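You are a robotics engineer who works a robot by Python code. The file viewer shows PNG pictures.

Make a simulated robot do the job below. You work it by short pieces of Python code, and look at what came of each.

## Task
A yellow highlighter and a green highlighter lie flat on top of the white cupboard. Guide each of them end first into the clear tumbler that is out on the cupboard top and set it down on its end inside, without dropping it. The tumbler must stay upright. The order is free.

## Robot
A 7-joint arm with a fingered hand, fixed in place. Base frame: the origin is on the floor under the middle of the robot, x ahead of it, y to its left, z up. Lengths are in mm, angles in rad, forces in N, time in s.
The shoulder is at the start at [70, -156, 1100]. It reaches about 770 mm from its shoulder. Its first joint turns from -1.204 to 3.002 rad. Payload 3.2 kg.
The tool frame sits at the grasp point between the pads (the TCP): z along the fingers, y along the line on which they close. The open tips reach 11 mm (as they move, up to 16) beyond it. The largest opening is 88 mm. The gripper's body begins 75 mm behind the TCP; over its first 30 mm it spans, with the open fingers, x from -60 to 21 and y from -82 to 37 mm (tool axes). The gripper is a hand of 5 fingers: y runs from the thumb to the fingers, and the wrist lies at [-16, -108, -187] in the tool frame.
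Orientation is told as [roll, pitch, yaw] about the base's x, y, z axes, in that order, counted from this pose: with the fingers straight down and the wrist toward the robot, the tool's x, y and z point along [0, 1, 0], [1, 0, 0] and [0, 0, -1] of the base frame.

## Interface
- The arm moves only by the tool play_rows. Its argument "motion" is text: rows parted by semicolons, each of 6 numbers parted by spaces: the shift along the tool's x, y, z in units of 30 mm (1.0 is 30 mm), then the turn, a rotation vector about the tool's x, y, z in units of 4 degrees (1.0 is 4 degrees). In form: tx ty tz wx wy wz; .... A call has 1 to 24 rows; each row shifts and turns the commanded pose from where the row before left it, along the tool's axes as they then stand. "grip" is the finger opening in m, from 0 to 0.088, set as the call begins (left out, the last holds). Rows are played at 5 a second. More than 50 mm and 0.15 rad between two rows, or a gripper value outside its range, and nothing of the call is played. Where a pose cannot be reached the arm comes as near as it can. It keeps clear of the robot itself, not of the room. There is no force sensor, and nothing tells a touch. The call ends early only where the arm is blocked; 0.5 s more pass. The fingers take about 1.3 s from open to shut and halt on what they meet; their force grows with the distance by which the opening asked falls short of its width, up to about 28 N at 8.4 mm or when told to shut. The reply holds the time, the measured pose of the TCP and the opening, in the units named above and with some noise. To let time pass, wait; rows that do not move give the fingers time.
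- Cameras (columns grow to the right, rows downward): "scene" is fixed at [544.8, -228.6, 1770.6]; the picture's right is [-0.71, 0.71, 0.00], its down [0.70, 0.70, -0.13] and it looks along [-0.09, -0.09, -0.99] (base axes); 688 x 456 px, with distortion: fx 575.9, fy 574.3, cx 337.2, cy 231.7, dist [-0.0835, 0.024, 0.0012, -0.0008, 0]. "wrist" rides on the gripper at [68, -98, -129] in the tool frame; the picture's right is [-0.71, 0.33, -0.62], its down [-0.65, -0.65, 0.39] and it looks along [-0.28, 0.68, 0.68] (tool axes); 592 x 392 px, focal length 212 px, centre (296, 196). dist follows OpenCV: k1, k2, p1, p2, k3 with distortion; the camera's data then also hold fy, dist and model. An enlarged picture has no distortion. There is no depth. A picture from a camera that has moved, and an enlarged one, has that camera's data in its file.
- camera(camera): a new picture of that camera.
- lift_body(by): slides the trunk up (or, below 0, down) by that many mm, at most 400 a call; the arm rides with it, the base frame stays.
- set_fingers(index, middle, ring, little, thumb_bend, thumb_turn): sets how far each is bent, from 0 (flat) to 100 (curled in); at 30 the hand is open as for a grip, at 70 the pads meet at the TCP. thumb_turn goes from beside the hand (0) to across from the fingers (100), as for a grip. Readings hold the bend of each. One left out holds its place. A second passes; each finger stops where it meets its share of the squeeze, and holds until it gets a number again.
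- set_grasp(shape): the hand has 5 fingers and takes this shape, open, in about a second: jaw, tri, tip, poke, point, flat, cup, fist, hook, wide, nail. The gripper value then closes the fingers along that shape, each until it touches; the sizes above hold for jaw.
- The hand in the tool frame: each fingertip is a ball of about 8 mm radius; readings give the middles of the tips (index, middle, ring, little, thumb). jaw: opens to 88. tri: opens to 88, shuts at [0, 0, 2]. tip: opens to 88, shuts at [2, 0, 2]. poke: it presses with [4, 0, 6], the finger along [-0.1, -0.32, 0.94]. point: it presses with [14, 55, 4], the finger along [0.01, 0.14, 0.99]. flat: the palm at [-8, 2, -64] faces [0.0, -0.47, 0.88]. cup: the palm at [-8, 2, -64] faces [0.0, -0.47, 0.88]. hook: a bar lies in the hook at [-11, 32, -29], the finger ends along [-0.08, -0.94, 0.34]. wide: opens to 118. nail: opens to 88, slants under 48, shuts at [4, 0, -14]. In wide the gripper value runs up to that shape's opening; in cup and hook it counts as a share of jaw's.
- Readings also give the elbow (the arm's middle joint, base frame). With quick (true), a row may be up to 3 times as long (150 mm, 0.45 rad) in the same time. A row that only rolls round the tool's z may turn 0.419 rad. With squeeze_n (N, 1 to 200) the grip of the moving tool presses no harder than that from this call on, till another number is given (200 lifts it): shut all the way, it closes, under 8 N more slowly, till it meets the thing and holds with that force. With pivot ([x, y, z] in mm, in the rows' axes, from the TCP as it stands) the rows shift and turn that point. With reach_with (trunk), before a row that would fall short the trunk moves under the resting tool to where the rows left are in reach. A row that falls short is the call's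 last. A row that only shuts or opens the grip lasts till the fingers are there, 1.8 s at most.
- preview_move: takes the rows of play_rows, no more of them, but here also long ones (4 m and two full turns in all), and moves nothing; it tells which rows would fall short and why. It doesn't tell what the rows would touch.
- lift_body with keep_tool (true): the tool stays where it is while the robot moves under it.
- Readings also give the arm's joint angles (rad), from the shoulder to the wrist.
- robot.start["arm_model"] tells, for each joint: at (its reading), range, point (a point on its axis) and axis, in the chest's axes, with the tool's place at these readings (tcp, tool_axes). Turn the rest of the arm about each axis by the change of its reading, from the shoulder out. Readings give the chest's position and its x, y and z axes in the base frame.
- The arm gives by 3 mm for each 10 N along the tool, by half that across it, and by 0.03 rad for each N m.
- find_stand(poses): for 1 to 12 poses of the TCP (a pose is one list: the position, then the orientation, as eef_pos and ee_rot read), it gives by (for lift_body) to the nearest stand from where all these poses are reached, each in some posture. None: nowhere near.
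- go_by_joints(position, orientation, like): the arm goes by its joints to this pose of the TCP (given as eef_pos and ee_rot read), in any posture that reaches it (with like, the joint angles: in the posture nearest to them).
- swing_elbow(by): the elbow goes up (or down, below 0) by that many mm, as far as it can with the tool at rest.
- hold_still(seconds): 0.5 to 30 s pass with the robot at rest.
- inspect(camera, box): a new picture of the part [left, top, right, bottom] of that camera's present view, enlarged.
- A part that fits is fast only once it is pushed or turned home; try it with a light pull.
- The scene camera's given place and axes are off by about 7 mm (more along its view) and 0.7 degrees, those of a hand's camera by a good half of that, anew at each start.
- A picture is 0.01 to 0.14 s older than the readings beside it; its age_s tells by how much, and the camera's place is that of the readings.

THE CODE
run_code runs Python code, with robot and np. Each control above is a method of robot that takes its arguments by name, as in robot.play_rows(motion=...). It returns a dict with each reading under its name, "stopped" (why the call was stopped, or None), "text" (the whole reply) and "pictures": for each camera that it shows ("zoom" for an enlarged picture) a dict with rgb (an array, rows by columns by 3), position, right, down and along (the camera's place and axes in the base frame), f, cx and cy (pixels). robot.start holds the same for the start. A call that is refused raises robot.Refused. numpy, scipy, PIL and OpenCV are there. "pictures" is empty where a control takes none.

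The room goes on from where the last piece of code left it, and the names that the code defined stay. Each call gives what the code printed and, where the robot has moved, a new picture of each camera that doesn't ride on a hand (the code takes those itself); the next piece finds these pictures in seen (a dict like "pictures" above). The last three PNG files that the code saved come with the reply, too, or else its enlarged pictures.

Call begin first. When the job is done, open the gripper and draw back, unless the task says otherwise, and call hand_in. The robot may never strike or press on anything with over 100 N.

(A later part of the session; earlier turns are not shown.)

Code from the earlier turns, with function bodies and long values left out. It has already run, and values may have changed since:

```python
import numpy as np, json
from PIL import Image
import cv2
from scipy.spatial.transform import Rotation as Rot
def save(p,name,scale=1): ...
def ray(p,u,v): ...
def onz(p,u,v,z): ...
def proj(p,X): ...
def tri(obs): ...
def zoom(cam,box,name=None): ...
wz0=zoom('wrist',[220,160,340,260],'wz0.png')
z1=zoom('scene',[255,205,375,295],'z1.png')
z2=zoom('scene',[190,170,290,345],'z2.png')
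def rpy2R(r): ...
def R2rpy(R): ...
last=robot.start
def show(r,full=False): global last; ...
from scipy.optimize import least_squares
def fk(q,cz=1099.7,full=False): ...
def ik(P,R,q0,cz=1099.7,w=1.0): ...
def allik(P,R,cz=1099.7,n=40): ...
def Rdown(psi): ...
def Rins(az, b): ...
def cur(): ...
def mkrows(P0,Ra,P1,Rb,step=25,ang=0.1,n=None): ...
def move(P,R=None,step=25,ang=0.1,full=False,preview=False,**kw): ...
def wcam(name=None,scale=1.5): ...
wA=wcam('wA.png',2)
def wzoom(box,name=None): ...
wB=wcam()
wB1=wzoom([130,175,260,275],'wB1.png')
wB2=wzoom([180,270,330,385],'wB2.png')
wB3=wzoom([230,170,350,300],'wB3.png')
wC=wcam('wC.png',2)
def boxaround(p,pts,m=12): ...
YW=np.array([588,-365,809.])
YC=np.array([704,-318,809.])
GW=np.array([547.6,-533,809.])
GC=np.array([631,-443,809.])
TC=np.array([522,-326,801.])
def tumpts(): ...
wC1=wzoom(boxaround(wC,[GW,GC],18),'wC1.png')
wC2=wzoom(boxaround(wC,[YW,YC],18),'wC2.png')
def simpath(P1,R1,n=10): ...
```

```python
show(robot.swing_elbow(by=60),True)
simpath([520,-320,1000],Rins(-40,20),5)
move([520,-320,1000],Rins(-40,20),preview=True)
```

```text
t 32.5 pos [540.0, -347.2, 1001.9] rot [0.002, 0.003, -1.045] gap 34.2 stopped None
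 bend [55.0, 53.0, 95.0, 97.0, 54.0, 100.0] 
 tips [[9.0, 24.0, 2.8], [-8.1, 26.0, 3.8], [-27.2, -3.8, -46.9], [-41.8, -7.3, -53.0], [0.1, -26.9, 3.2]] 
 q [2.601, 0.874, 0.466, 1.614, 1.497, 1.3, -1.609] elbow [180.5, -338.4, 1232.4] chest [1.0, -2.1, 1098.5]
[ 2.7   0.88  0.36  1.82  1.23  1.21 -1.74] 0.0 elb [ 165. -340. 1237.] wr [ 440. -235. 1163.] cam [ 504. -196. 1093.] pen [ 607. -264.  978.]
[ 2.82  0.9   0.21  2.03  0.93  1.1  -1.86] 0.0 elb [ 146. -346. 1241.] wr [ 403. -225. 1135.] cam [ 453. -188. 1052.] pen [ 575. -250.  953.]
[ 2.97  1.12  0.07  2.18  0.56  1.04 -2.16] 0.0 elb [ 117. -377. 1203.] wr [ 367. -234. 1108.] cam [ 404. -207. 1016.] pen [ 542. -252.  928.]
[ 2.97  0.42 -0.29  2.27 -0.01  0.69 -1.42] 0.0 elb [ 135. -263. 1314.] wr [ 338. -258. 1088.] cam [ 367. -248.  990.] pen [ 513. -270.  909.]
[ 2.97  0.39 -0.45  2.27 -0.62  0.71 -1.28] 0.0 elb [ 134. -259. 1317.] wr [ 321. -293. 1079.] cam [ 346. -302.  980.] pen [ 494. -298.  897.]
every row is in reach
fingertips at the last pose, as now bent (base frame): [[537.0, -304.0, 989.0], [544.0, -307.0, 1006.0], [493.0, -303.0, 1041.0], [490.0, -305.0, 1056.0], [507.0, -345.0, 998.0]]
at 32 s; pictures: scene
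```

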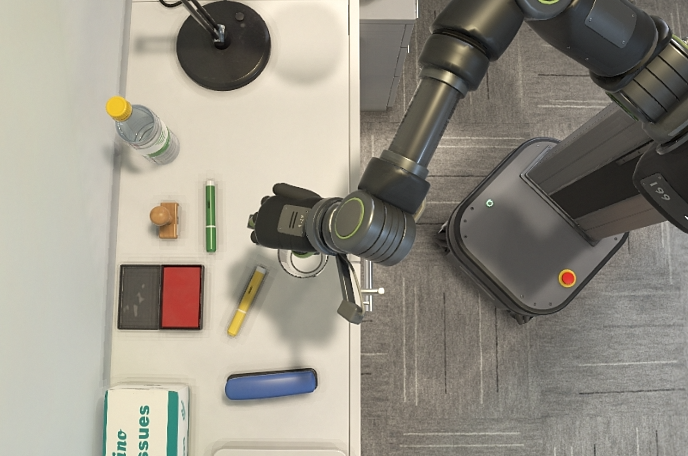

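```python
show(robot.lift_body(by=80,keep_tool=True),True)
move([520,-320,1000],Rins(-40,20),preview=True)
move([520,-320,1000],Rins(-40,20),full=True,ang=0.08)
show(robot.hold_still(seconds=0.6))
wD=wcam('wD.png',2)
```

```text
t 34.3 pos [538.8, -346.7, 1001.9] rot [0.002, 0.002, -1.04] gap 34.2 stopped None
 bend [55.0, 53.0, 95.0, 97.0, 54.0, 100.0] 
 tips [[9.0, 24.0, 2.8], [-8.1, 26.0, 3.8], [-27.2, -3.8, -46.9], [-41.8, -7.3, -53.0], [0.1, -26.9, 3.2]] 
 q [2.459, 0.881, 0.412, 1.669, 1.388, 1.159, -1.45] elbow [196.7, -341.8, 1289.2] chest [0.1, -2.7, 1179.7]
every row is in reach
fingertips at the last pose, as now bent (base frame): [[536.0, -303.0, 990.0], [543.0, -306.0, 1006.0], [492.0, -302.0, 1042.0], [489.0, -304.0, 1057.0], [505.0, -343.0, 998.0]]
t 41.3 pos [520.0, -318.4, 999.1] rot [-1.216, -0.004, 0.867] gap 34.2 stopped None
 bend [55.0, 53.0, 95.0, 97.0, 54.0, 100.0] 
 tips [[9.0, 24.0, 2.8], [-8.1, 26.0, 3.8], [-27.2, -3.8, -46.9], [-41.8, -7.3, -53.0], [0.1, -26.9, 3.2]] 
 q [2.779, 0.763, -0.358, 2.21, -0.564, 0.808, -1.662] elbow [154.1, -334.4, 1332.0] chest [-0.5, -2.0, 1179.1]
  err [ 0.   1.6 -0.9] [ 0.39  0.1  -0.32]
t 41.9 pos [519.7, -318.8, 999.2] rot [-1.216, -0.003, 0.866] gap 34.2 stopped None
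at 42 s; pictures: scene, wD.png
```

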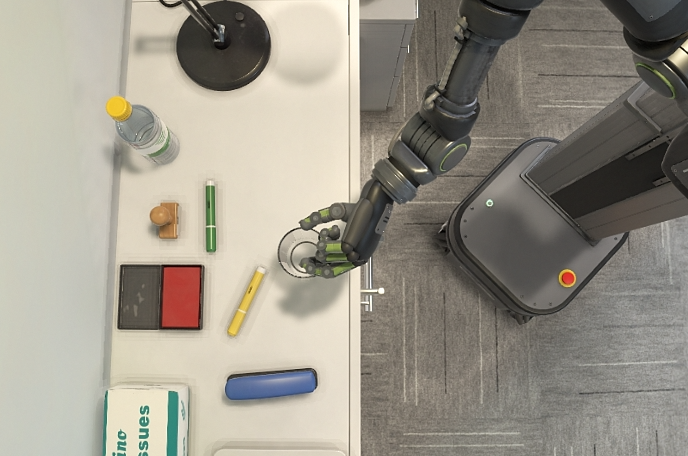

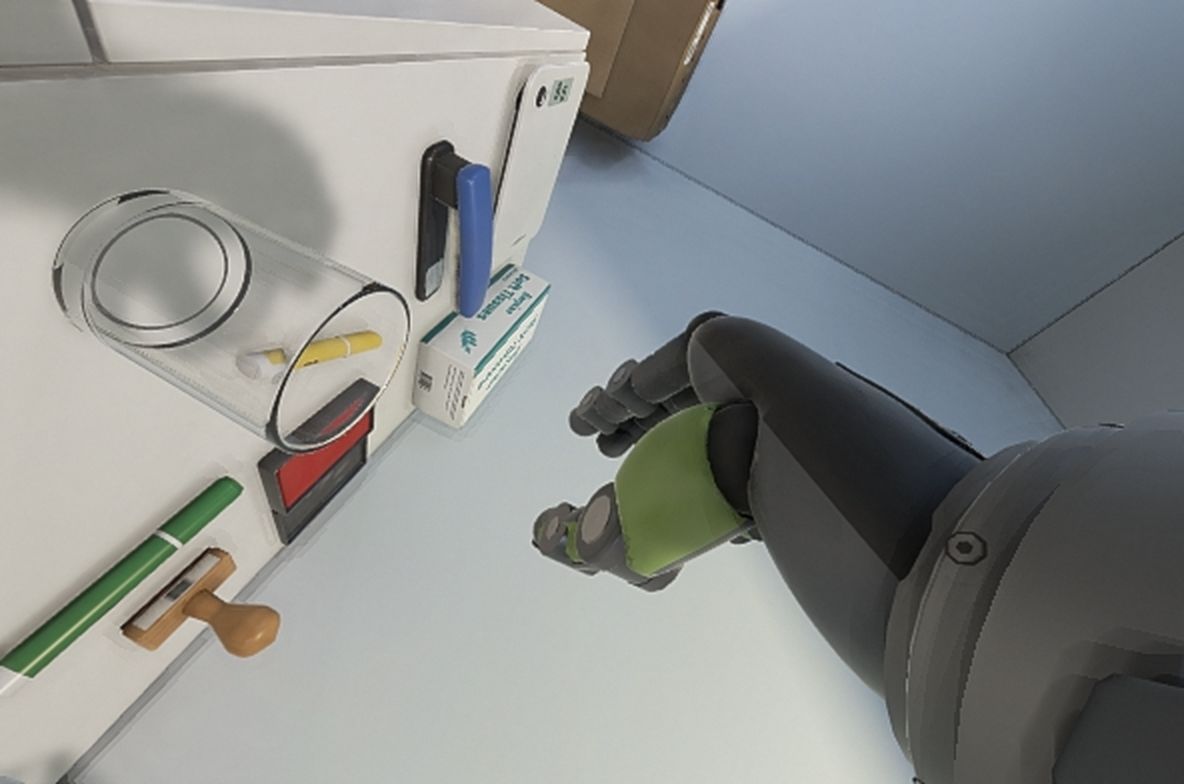

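```python
sD=zoom('scene',[280,170,420,290],'sD.png'); sD['tool']=cur(); sD['tips']=last['fingertips']
wD1=wzoom(boxaround(wD,tumpts(),10),'wD1.png')
move([490,-295,945],Rins(-40,10),full=True);show(robot.hold_still(seconds=0.6))
wE=wcam()
wE1=wzoom(boxaround(wE,tumpts(),10),'wE1.png')
```

```text
t 42.8 pos [489.8, -296.6, 944.4] rot [-1.399, 0.002, 0.878] gap 34.2 stopped None
 bend [55.0, 53.0, 95.0, 97.0, 54.0, 100.0] 
 tips [[9.0, 24.0, 2.8], [-8.1, 26.0, 3.8], [-27.2, -3.8, -46.9], [-41.8, -7.3, -53.0], [0.1, -26.9, 3.2]] 
 q [2.386, 0.901, -0.208, 2.217, -0.672, 1.236, -1.881] elbow [191.7, -353.4, 1269.6] chest [-0.2, -2.2, 1179.2]
  err [-0.2 -1.6 -0.6] [-0.19 -0.05  0.31]
t 43.4 pos [489.9, -296.6, 944.6] rot [-1.398, 0.002, 0.881] gap 34.2 stopped None
at 43 s; pictures: scene, sD.png, wD1.png, wE1.png
```

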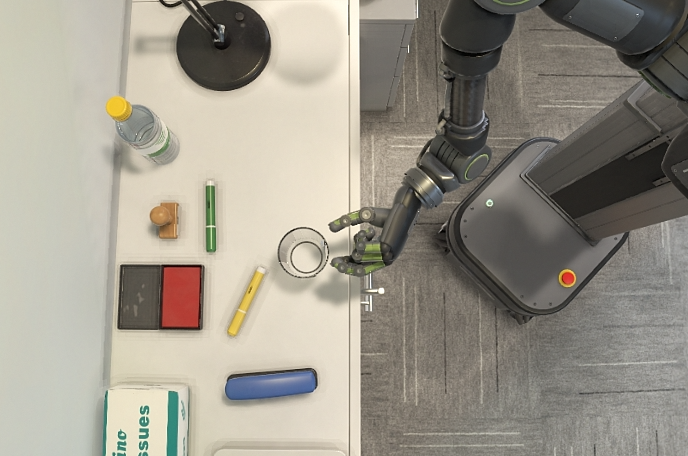

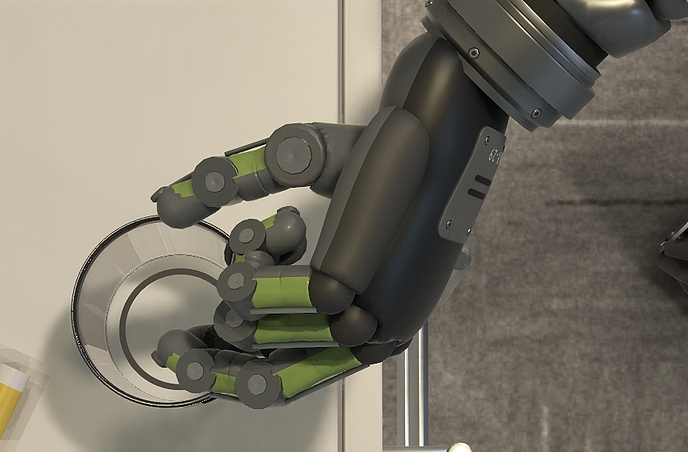

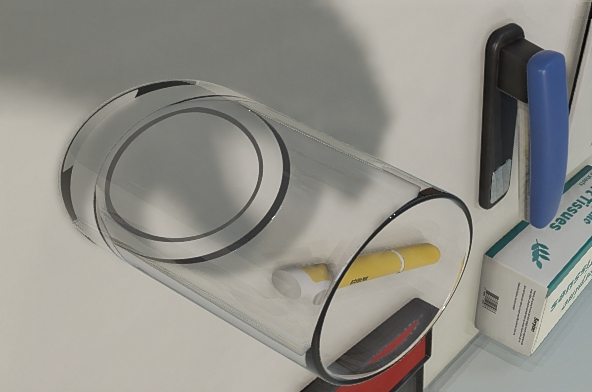

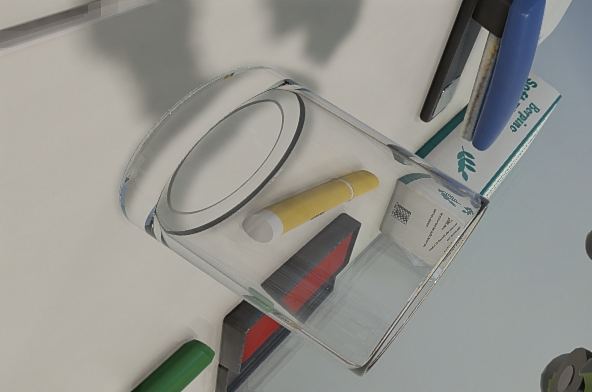

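```python
from scipy import ndimage as ndi
def adj(p,dw,ds):
    # apply mount corrections (camera frame: 3 shifts in mm, 3 turns in degrees)
    iswrist=np.linalg.norm(np.array(p['position'])-[544.8,-228.6,1770.6])>1
    d=dw if iswrist else ds
    Rc=np.c_[p['right'],p['down'],p['along']];U,_,Vt=np.linalg.svd(Rc);Rc=U@Vt
    q=dict(p);q['position']=np.array(p['position'])+Rc@d[:3]
    Rn=Rc@Rot.from_rotvec(np.radians(d[3:6])).as_matrix()
    q['right'],q['down'],q['along']=Rn.T
    return q
def projn(p,X):
    X=np.atleast_2d(X)-p['position']
    c=np.c_[X@p['right'],X@p['down'],X@p['along']]
    return np.c_[p['cx']+p['f']*c[:,0]/c[:,2],p['cy']+p.get('fy',p['f'])*c[:,1]/c[:,2]]
def circ(cx,cy,z,r,n=180):
    a=np.linspace(0,2*np.pi,n,endpoint=False);return np.c_[cx+r*np.cos(a),cy+r*np.sin(a),np.full(n,z)]
def dist2curve(uv,pts):
    a=uv;b=np.roll(uv,-1,0);d=b-a;out=[]
    for q in pts:
        t=np.clip(((q-a)*d).sum(1)/(d*d).sum(1),0,1);e=q-(a+t[:,None]*d);n=np.linalg.norm(e,axis=1);i=n.argmin()
        out.append(n[i]*np.sign(d[i,0]*e[i,1]-d[i,1]*e[i,0]))
    return np.array(out)
def overlay(p,curves,name,scale=2,pts=[]):
    im=cv2.resize(np.ascontiguousarray(p['rgb']),None,fx=scale,fy=scale,interpolation=cv2.INTER_CUBIC)
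    cols=[(255,0,0),(0,0,255),(255,0,255),(0,200,200),(255,128,0),(0,160,0)]
    for i,c in enumerate(curves):
        for u,v in projn(p,c):
            if abs(u)<5000 and abs(v)<5000: cv2.circle(im,(int(round(u*scale)),int(round(v*scale))),1,cols[i%6],-1)
    for u,v in pts: cv2.drawMarker(im,(int(u*scale),int(v*scale)),(255,0,0),cv2.MARKER_CROSS,9)
    if name: Image.fromarray(im).save(name)
    return im
rimpts={'wz0':(wz0,[(254,215),(297,173),(371,255),(325,310),(270,276),(345,195)]),
 'z1':(z1,[(159,238),(285,113),(412,238),(285,364.5),(196,149),(375,328)]),
 'wB2':(wB2,[(206,210),(335,41),(445,180),(310,364),(240,95),(415,295),(415,80),(230,315)]),
 'wD1':(wD1,[(314,350),(430,193),(471,232),(345,382),(350,260),(425,335)])}
ringpts={'wz0':(wz0,[(193,281),(228,245),(233,326),(267,290)]),
 'z1':(z1,[(224.5,263),(301,186),(379,263),(301,340)]),
 'wB2':(wB2,[(134,200),(213,105),(275,165),(190,263),(152,135),(250,235)]),
 'wD1':(wD1,[(107,195),(195,110),(262,160),(168,241),(135,137),(232,215)]),
 'wE1':(wE1,[(168,200),(265,100),(283,118),(183,214),(205,137),(243,178)])}
def res(x):
    dw,ds=x[:6],x[6:12];cx,cy,zr,rr,zf,rf=x[12:18];o=[]
    for D,z,r in ((rimpts,zr,rr),(ringpts,zf,rf)):
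        for k,(p,pts) in D.items():
            o+=list(dist2curve(projn(adj(p,dw,ds),circ(cx,cy,z,r)),np.array(pts,float))/1.5)
    o+=list(dw[:3]/2.5)+list(dw[3:]/0.3)+list(ds[:3]/6)+list(ds[3:]/0.5)
    return np.array(o)
x0=np.r_[np.zeros(12),522,-326,890,38,807,26]
s=least_squares(res,x0);print(s.x,np.abs(s.fun).max(),s.fun.std())
DW,DS=s.x[:6],s.x[6:12];tp=s.x[12:]
for n,p in (('wD1',wD1),('wE1',wE1),('wB2',wB2)):
    overlay(adj(p,DW,DS),[circ(tp[0],tp[1],tp[2],tp[3],60),circ(tp[0],tp[1],tp[4],tp[5],60)],'o_'+n+'.png')
```

```text
[   2.832    0.373   -2.245    0.539    0.475   -0.503   -4.482    0.978
    4.516    0.085   -0.358    0.007  529.513 -331.206  895.022   38.518
  810.26    25.293] 3.300843922197245 1.249260694442355
at 43 s; pictures: o_wD1.png, o_wE1.png, o_wB2.png
```

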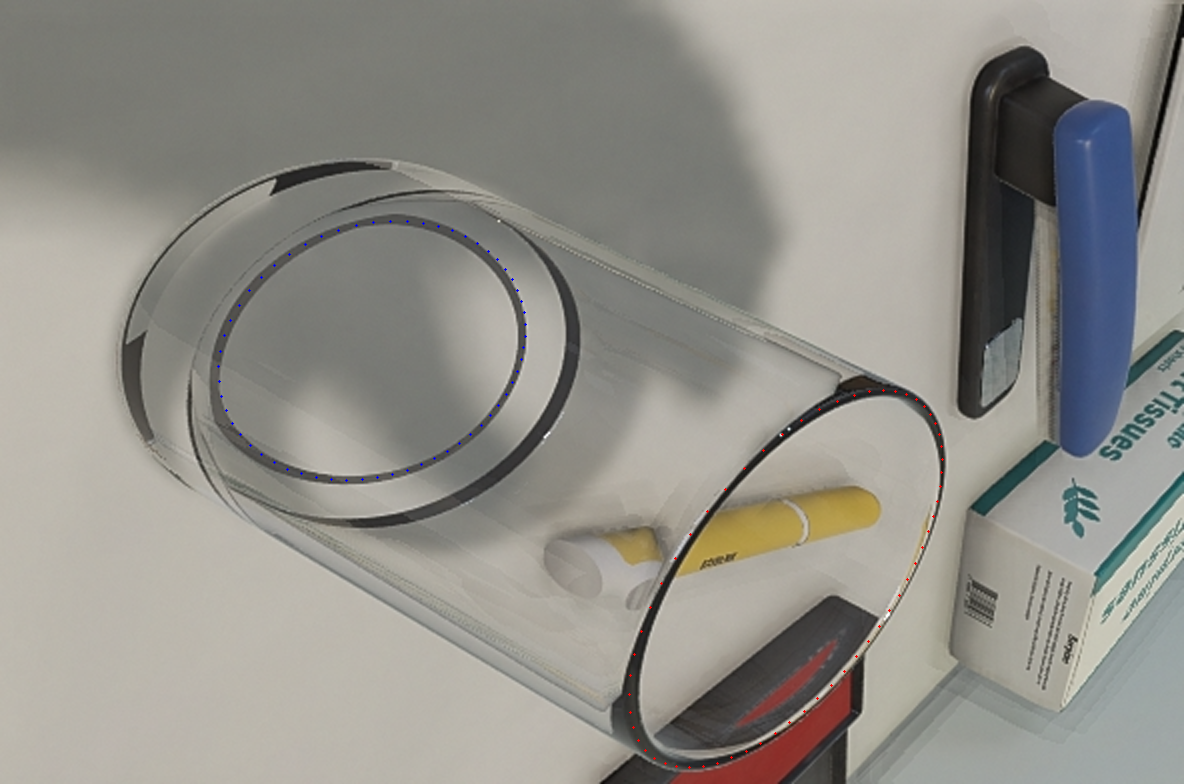

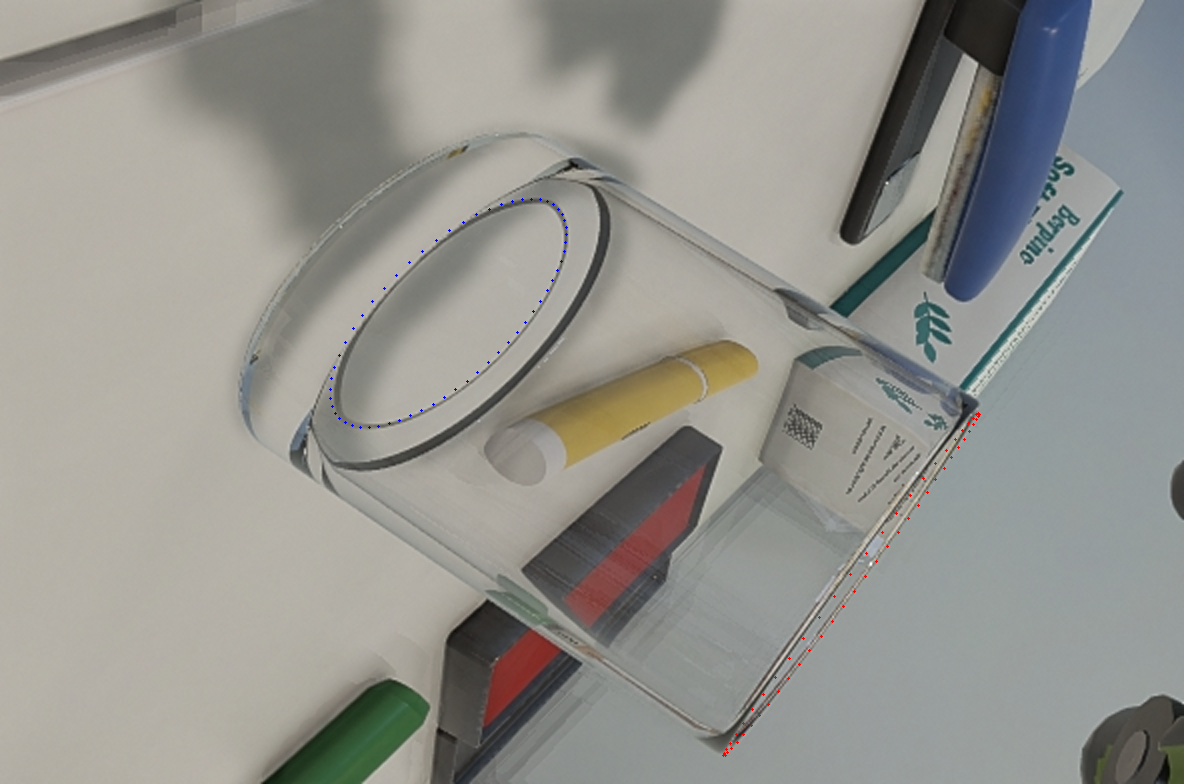

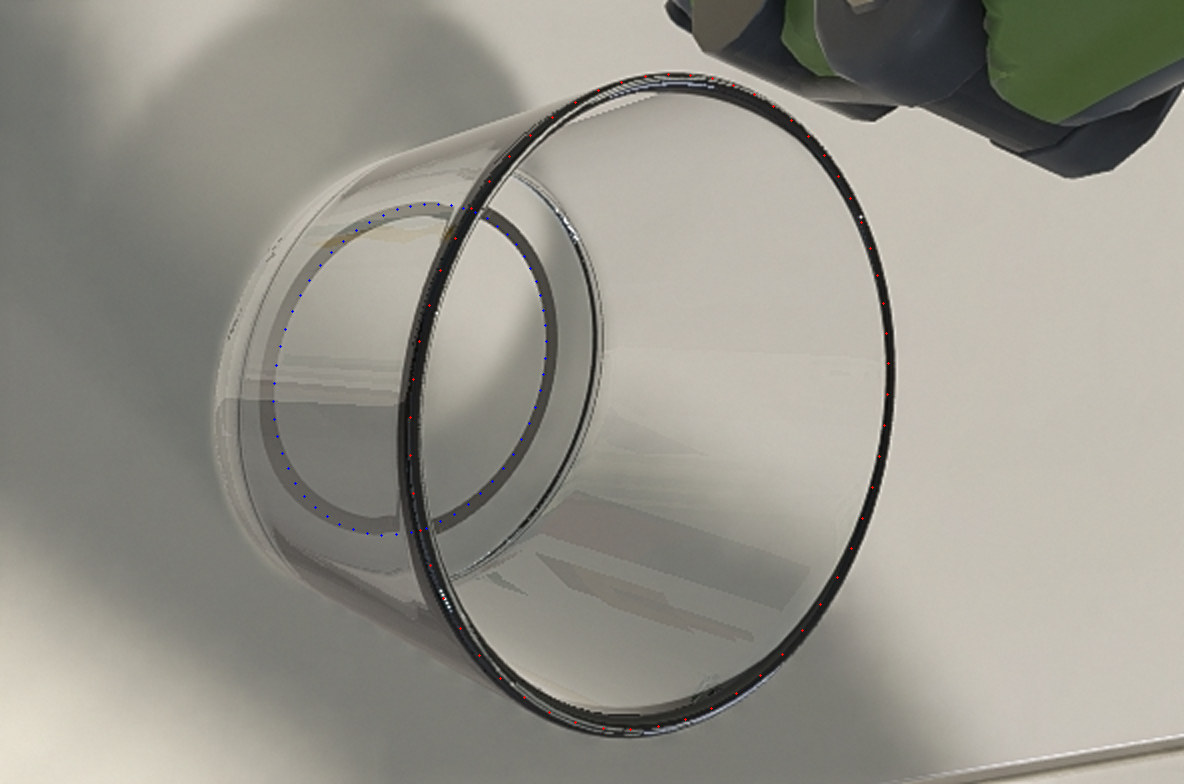

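```python
def chroma(p,col):
    a=p['rgb'].astype(float)
    if col=='Y': return ((a[...,0]+a[...,1])/2-a[...,2])/(a.sum(2)/3+10)
    return (a[...,1]-(a[...,0]+a[...,2])/2)/(a.sum(2)/3+10)
def edges(p,col,A,B,ts):
    C=chroma(p,col);A=np.array(A,float);B=np.array(B,float);d=(B-A)/np.linalg.norm(B-A);n=np.array([-d[1],d[0]]);out=[]
    for t in ts:
        c=A+(B-A)*t
        for sg in (1,-1):
            ss=np.arange(0,60,0.25);xy=c+sg*ss[:,None]*n
            v=ndi.map_coordinates(C,[xy[:,1]-0.5,xy[:,0]-0.5],order=1,mode='nearest')
            th=0.3 if col=='Y' else 0.16
            k=np.where((v[:-6]<th)&(v[3:-3]<th)&(v[6:]<th)&(ss[:-6]>3))[0]
            if len(k): out.append((t,*xy[k[0]]))
    return np.array(out)
ts=[0.15,0.25,0.35,0.45,0.55,0.7,0.78,0.86]
penv={'Y':[(z2,(399.5,251),(321,430)),(wB1,(428,332),(120,103)),(wC2,(197,322),(60,42))],
      'G':[(z2,(268,29),(270,213)),(wC1,(474,290),(150,58))]}
pened={c:[(p,edges(p,c,A,B,ts)) for p,A,B in v] for c,v in penv.items()}
pened['Y'].append((wE1,edges(wE1,'Y',(258,227),(375,177),[0.25,0.35,0.45,0.55,0.65])))
ims=[overlay(p,[],None,1,[e[1:] for e in E])[:392,:592] for c in pened for p,E in pened[c]]
Image.fromarray(np.vstack([np.hstack(ims[:3]),np.hstack(ims[3:6])])).save('e.png')
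def crop(p,u,v,h=25,s=6):
    im=Image.fromarray(p['rgb']).crop((int(u-h),int(v-h),int(u+h),int(v+h))).resize((2*h*s,2*h*s),Image.BICUBIC)
    a=np.array(im);cv2.drawMarker(a,(int((u-int(u-h))*s),int((v-int(v-h))*s)),(255,0,0),cv2.MARKER_CROSS,14);return a
feat={'labY':[(z2,372,309),(wB1,342,251),(wC2,154,220),(wD1,359,281)],
 'labG':[(z2,264,89),(wC1,386,207),(wC2,572,301)],
 'bandY':[(z2,349.5,363.5),(wB1,237.5,189.5),(wC2,106,140),(wD1,397,260.5),(wE1,342,190),(wz0,328.5,141)],
 'bandG':[(z2,269,145.5),(wC1,275.5,145.5),(wC2,508,266.5),(wB3,257,137),(wD,84.5,269.75)],
 'pad':[(z2,252,245),(wC2,415,163),(wB1,486,82),(wB3,156,76),(wE1,245,330)],
 'door':[(z1,516,288),(wz0,112,290),(wD,50.5,32.5),(wA,165,259.5)],
 'knob':[(z2,136,118),(wC,259,184),(wD,127.5,315)]}
cs=[crop(*o,h=20,s=5) for k in feat for o in feat[k]]
while len(cs)%8: cs.append(np.zeros_like(cs[0]))
Image.fromarray(np.vstack([np.hstack(cs[i:i+8]) for i in range(0,len(cs),8)])).save('f.png')
```

```text
at 43 s; pictures: e.png, f.png
```

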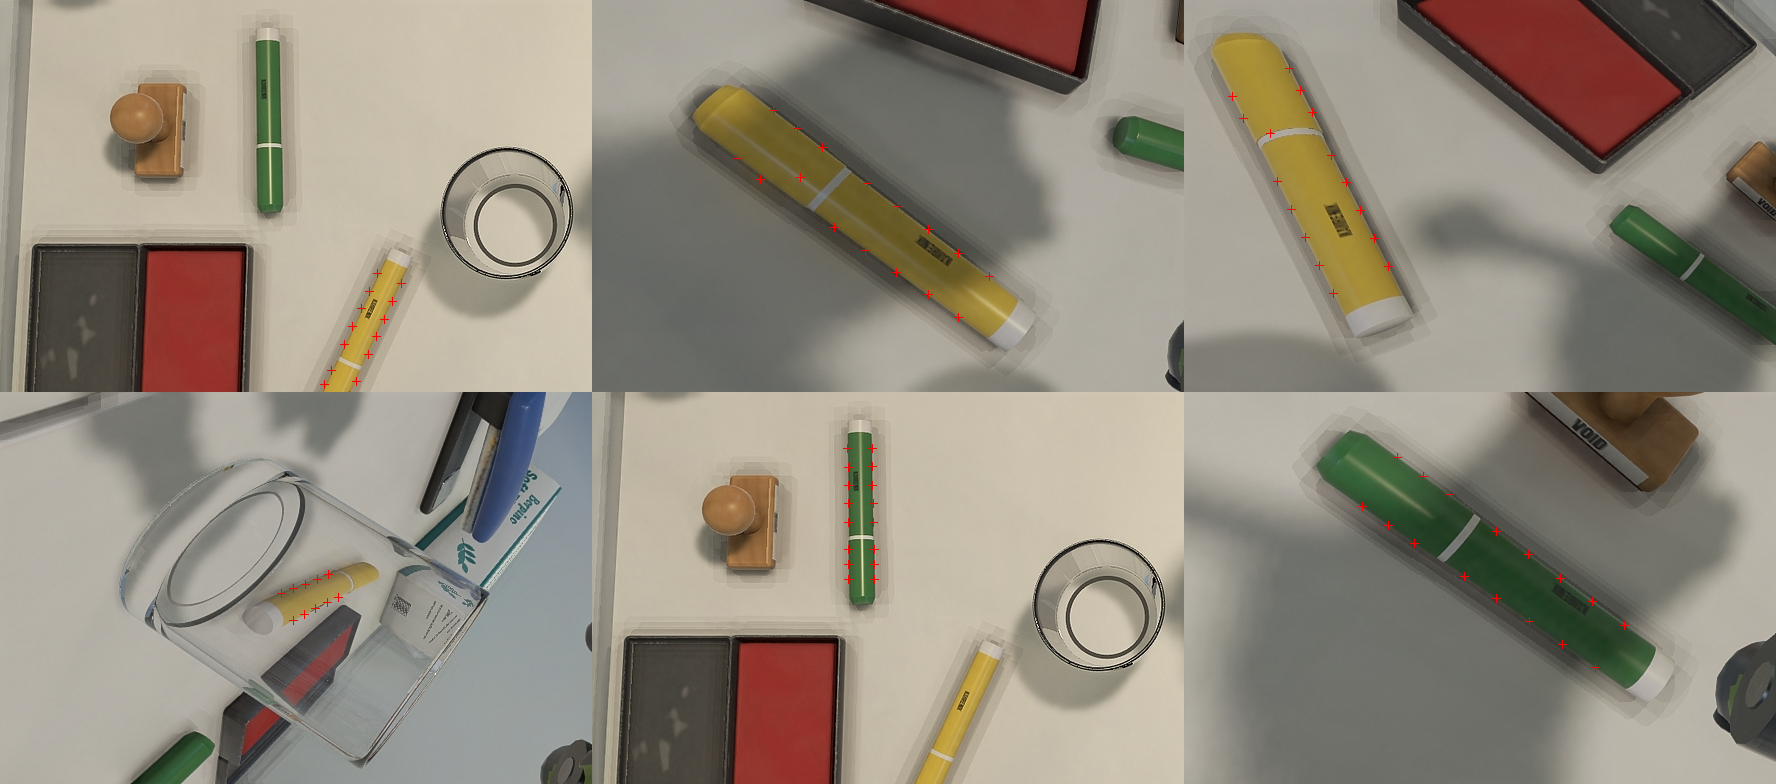

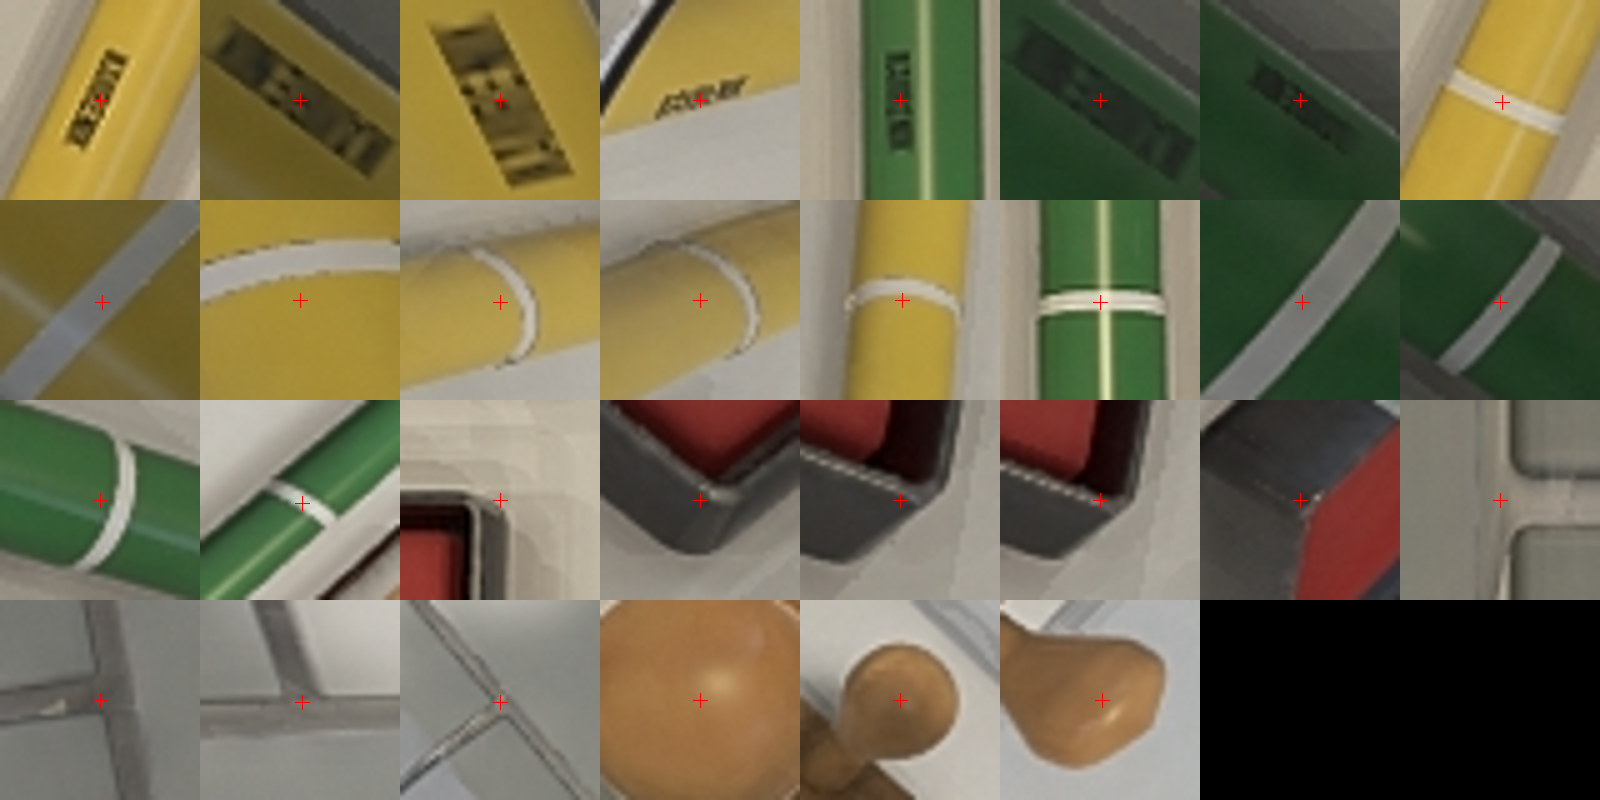

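```python
feat['labY']=[(z2,371.3,309),(wB1,342.5,251),(wC2,154.3,220.5),(wD1,359,280.3)]
feat['labG']=[(z2,263.7,89.3),(wC1,386.5,207.3),(wC2,572.3,301.7)]
feat['pad']=[(z2,247,247),(wC2,418,162.5),(wB1,488,82),(wB3,157.5,76.5),(wE1,246,332)]
feat['door']=[(z1,516,288),(wz0,114,289.5),(wD,50.7,33.2),(wA,165,259.5)]
feat['knob']=[(z2,136,118),(wC,259,184),(wD,128.5,315)]
feat['bandY']=[(z2,349.5,363.5),(wB1,237.5,189.5),(wC2,106,140),(wD1,393,260.5),(wE1,341,190),(wz0,328.5,142)]
sig={'labY':1,'labG':1,'pad':1.5,'door':1.5,'knob':1.5,'bandY':1.5,'bandG':1.5}
rimpts['wE1']=(wE1,[(487,204),(364,372),(425,288)])
rimpts['wA']=(wA,[(208,213),(237,186),(265,217),(241,243)])
def vid(p): return tuple(np.round(p['position'],1))
views=sorted({vid(o[0]) for k in feat for o in feat[k]}|{vid(p) for p,_ in rimpts.values()});print(views)
keys=list(feat)
def unpack(x):
    dw,ds=x[:6],x[6:12];T=x[12:16];pen=x[16:27];F=x[27:27+3*len(keys)].reshape(-1,3);V=x[27+3*len(keys):].reshape(-1,6)
    return dw,ds,T,pen,F,V
def res(x):
    dw,ds,T,pen,F,V=unpack(x);o=[]
    cache={}
    def A(p):
        if id(p) not in cache: cache[id(p)]=adj(p,dw+V[views.index(vid(p))],ds)
        return cache[id(p)]
    for k,(p,pts) in rimpts.items():
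        o+=list(dist2curve(projn(A(p),circ(*T,n=120)),np.array(pts,float))/1.5)
    for k,X in zip(keys,F):
        for p,u,v in feat[k]: o+=list((projn(A(p),X)[0]-[u,v])/sig[k])
    zc=pen[0]
    for j,c in enumerate('YG'):
        B=F[keys.index('band'+c)];th,rb,rc=pen[1+3*j:4+3*j];d=np.array([np.cos(th),np.sin(th),0])
        o.append((B[2]-zc)/0.4)
        for p,E in pened[c]:
            q=A(p)
            for t,u,v in E:
                oo,dd=ray(q,u,v);n=np.cross(d,dd);n/=np.linalg.norm(n)
                o.append((abs((B-oo)@n)-(rb if t<0.68 else rc))/0.5)
    o+=list(pen[7:])
    o+=list(dw[:3]/2.5)+list(dw[3:]/0.3)+list(ds[:3]/6)+list(ds[3:]/0.5)+list((V[:,:3]/0.4).ravel())+list((V[:,3:]/0.1).ravel())
    return np.array(o)
F0=np.array([tri(feat[k])[0] for k in keys])
x0=np.r_[np.zeros(12),525,-328,892,38.5,810,0.385,8,8.3,0.82,8,8.3,0,0,0,0,F0.ravel(),np.zeros(6*len(views))]
s=least_squares(res,x0,loss='soft_l1');dw,ds,T,pen,F,V=unpack(s.x)
cov=np.linalg.inv(s.jac.T@s.jac);sd=np.sqrt(np.diag(cov))
print('dw',dw,sd[:6]);print('ds',ds,sd[6:12]);print('T',T,sd[12:16]);print('pen',pen[:7],sd[16:23])
for k,X in zip(keys,F): print(k,X)
print(V);print(np.median(np.abs(s.fun)),np.sort(np.abs(s.fun))[-10:])
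DW,DS=dw,ds
def ballcurve(p,X,r=8):
    d=X-p['position'];d/=np.linalg.norm(d);a=np.cross(d,[0.3,0.5,0.8]);a/=np.linalg.norm(a);b=np.cross(d,a)
    t=np.linspace(0,6.283,40)[:,None];return X+r*(np.cos(t)*a+np.sin(t)*b)
tips=np.array([[9.0,24.0,2.8],[-8.1,26.0,3.8],[0.1,-26.9,3.2]])
for n,p in (('wB3',wB3),('sD',sD)):
    q=adj(p,DW,DS);P,R=p['tool'];overlay(q,[ballcurve(q,P+R@t) for t in tips],'o_'+n+'.png')
```

```text
[(np.float64(263.2), np.float64(-186.9), np.float64(1228.4)), (np.float64(318.7), np.float64(-283.4), np.float64(899.8)), (np.float64(346.9), np.float64(-301.5), np.float64(980.3)), (np.float64(422.5), np.float64(-222.0), np.float64(1127.2)), (np.float64(536.5), np.float64(-382.1), np.float64(1078.0)), (np.float64(544.8), np.float64(-228.6), np.float64(1770.6)), (np.float64(621.7), np.float64(-240.4), np.float64(1091.5))]
dw [ 3.08  -1.18  -3.345  0.234  0.119 -0.13 ] [1.821 1.151 1.256 0.171 0.182 0.15 ]
ds [-2.004  2.502 -0.543  0.144 -0.476 -0.099] [4.158 4.107 3.847 0.262 0.255 0.177]
T [ 529.815 -330.553  892.553   38.924] [1.297 0.504 1.556 0.204]
pen [809.263   0.365   7.978   8.563   0.834   7.858   8.371] [1.517 0.004 0.099 0.147 0.005 0.119 0.151]
labY [ 633.824 -356.456  816.852]
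labG [ 584.84  -510.749  817.312]
bandY [ 668.819 -341.826  809.108]
bandG [ 608.73  -482.489  809.418]
pad [ 663.844 -442.722  815.38 ]
door [ 484.277 -274.48   797.483]
knob [ 652.412 -539.428  864.227]
[[ 0.128 -0.132  0.05   0.052  0.079  0.006]
 [-0.011 -0.156  0.043  0.053  0.05   0.028]
 [-0.047  0.078 -0.033 -0.026 -0.057 -0.006]
 [ 0.016  0.132 -0.006 -0.041  0.006 -0.019]
 [-0.083  0.278 -0.056 -0.09  -0.023 -0.038]
 [-0.     0.    -0.    -0.    -0.    -0.   ]
 [ 0.05  -0.211 -0.05   0.07  -0.029  0.013]]
0.2567397543457226 [ 1.758  1.841  1.865  1.941  2.106  2.156  2.659  2.825  8.968 12.208]
at 43 s; pictures: o_wB3.png, o_sD.png
```

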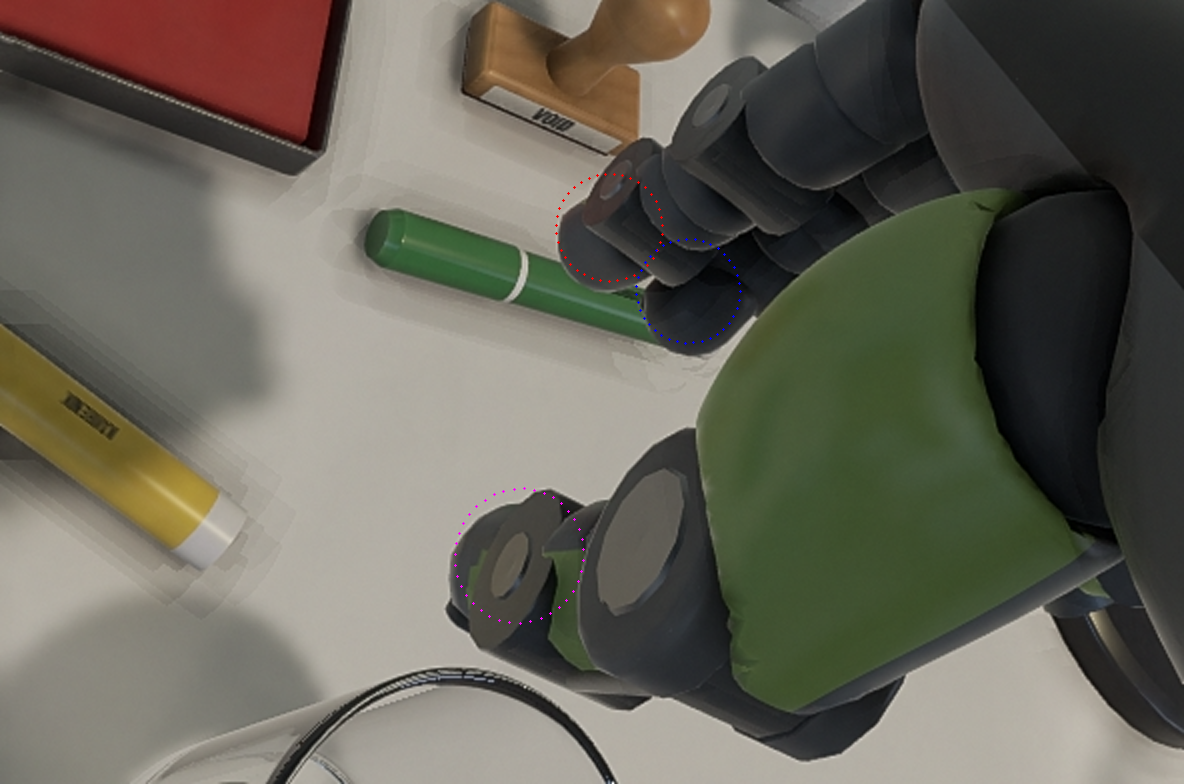

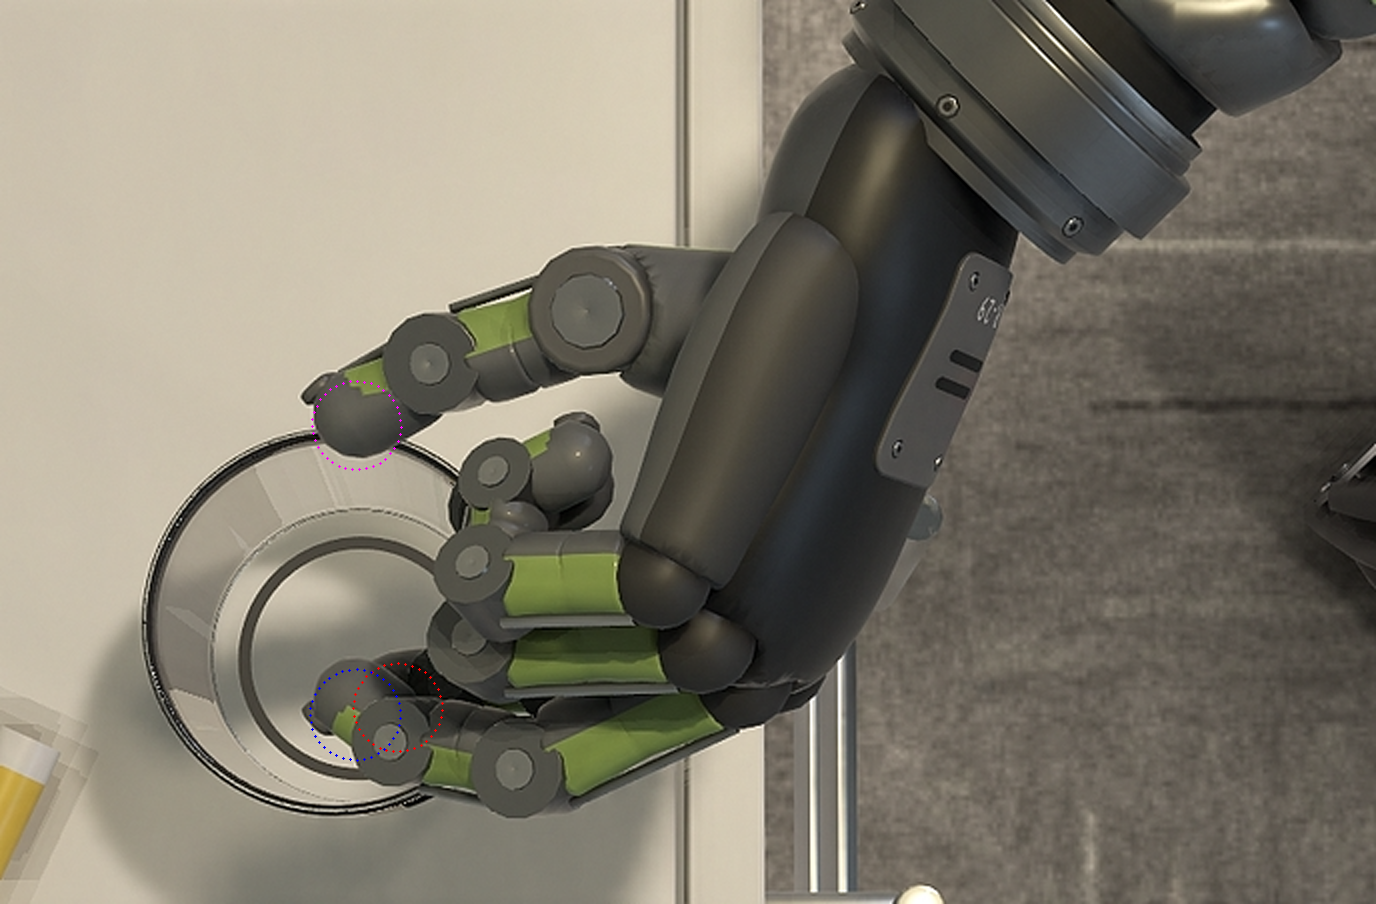

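```python
tipobs=[(wB3,0,306,118),(wB3,1,348.5,151),(wB3,2,257.5,284),(sD,2,178,206),(sD,1,178,352)]
def res2(x):
    o=list(res(x));dw,ds,T,pen,F,V=unpack(x)
    for p,i,u,v in tipobs:
        q=adj(p,dw,ds);P,R=p['tool'];o+=list((projn(q,P+R@tips[i])[0]-[u,v])/2.5)
    return np.array(o)
s=least_squares(res2,s.x,loss='soft_l1');dw,ds,T,pen,F,V=unpack(s.x)
sd=np.sqrt(np.diag(np.linalg.inv(s.jac.T@s.jac)))
print('dw',dw,sd[:6]);print('ds',ds,sd[6:12]);print('T',T,sd[12:16]);print('pen',pen[:7],sd[16:23]);print(s.fun[-10:])
for k,X in zip(keys,F): print(k,X)
DW,DS=dw.copy(),ds.copy();TT=T.copy()
def A(p): return adj(p,DW+(V[views.index(vid(p))] if vid(p) in views else 0),DS)
PB={'Y':F[keys.index('bandY')].copy(),'G':F[keys.index('bandG')].copy()}
PD={'Y':np.array([np.cos(pen[1]),np.sin(pen[1]),0]),'G':np.array([np.cos(pen[4]),np.sin(pen[4]),0])}
def ringat(B,d,s,r,n=24):
    a=np.cross(d,[0.1,0.2,1]);a/=np.linalg.norm(a);b=np.cross(d,a);t=np.linspace(0,6.283,n)[:,None]
    return B+d*s+r*(np.cos(t)*a+np.sin(t)*b)
def pencurves(B,d): return [ringat(B,d,-79,7.5),ringat(B,d,-71,8),ringat(B,d,0,8.3),ringat(B,d,41,8.4),ringat(B,d,46,6)]
i1=overlay(A(wB1),pencurves(PB['Y'],PD['Y']),None);i2=overlay(A(wC1),pencurves(PB['G'],PD['G']),None)
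Image.fromarray(np.vstack([i1,i2])).save('p.png')
# floor circles
flo={'wD1':(wD1,[(287,170),(272,218),(220,253),(170,262),(260,117)]),'wE1':(wE1,[(302,110),(280,165),(235,210),(185,233)]),'wB2':(wB2,[(298,170),(286,116),(264,262)])}
bot={'wD1':(wD1,[(59,180),(95,110),(175,79)]),'wE1':(wE1,[(119,195),(145,135),(200,87),(255,66)]),'wB2':(wB2,[(107,200),(130,127),(122,265)])}
for nm,D in (('floor edge',flo),('bottom',bot)):
    f=lambda y:np.concatenate([dist2curve(projn(A(p),circ(TT[0],TT[1],y[0],y[1])),np.array(pts,float)) for p,pts in D.values()])
    r_=least_squares(f,[808,32]);print(nm,r_.x,r_.fun.round(1))
overlay(A(wE1),[circ(TT[0],TT[1],801,33,90),circ(TT[0],TT[1],811,31,90),circ(*TT,n=90)],'o.png');
```

```text
dw [ 2.304 -2.543 -2.702  0.155  0.12  -0.132] [0.85  0.725 0.878 0.159 0.165 0.152]
ds [-1.288  5.657 -0.417  0.26  -0.552 -0.052] [3.061 3.71  3.681 0.253 0.209 0.174]
T [ 530.99  -330.21   891.396   38.957] [0.616 0.442 0.697 0.202]
pen [808.033   0.364   7.992   8.578   0.833   7.873   8.386] [1.054 0.004 0.098 0.146 0.005 0.119 0.15 ]
[ 0.439 -0.258 -0.806 -0.786  2.01  -0.571  0.428  0.917  0.187  0.334]
labY [ 635.206 -356.22   815.651]
labG [ 585.971 -510.802  816.159]
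bandY [ 670.26  -341.605  807.885]
bandG [ 609.932 -482.515  808.181]
pad [ 665.179 -442.651  814.087]
door [ 485.452 -274.087  796.095]
knob [ 653.647 -539.499  863.11 ]
floor edge [810.182  32.313] [-0.9  3.1 -0.2  0.1 -3.4 -2.  -0.2 -0.3 -1.8  0.6  2.   2.5]
bottom [799.917  34.45 ] [-1.8 -3.3 -1.9  0.9  2.2  0.6  1.   0.8  2.5  1.6]
at 43 s; pictures: p.png, o.png
```

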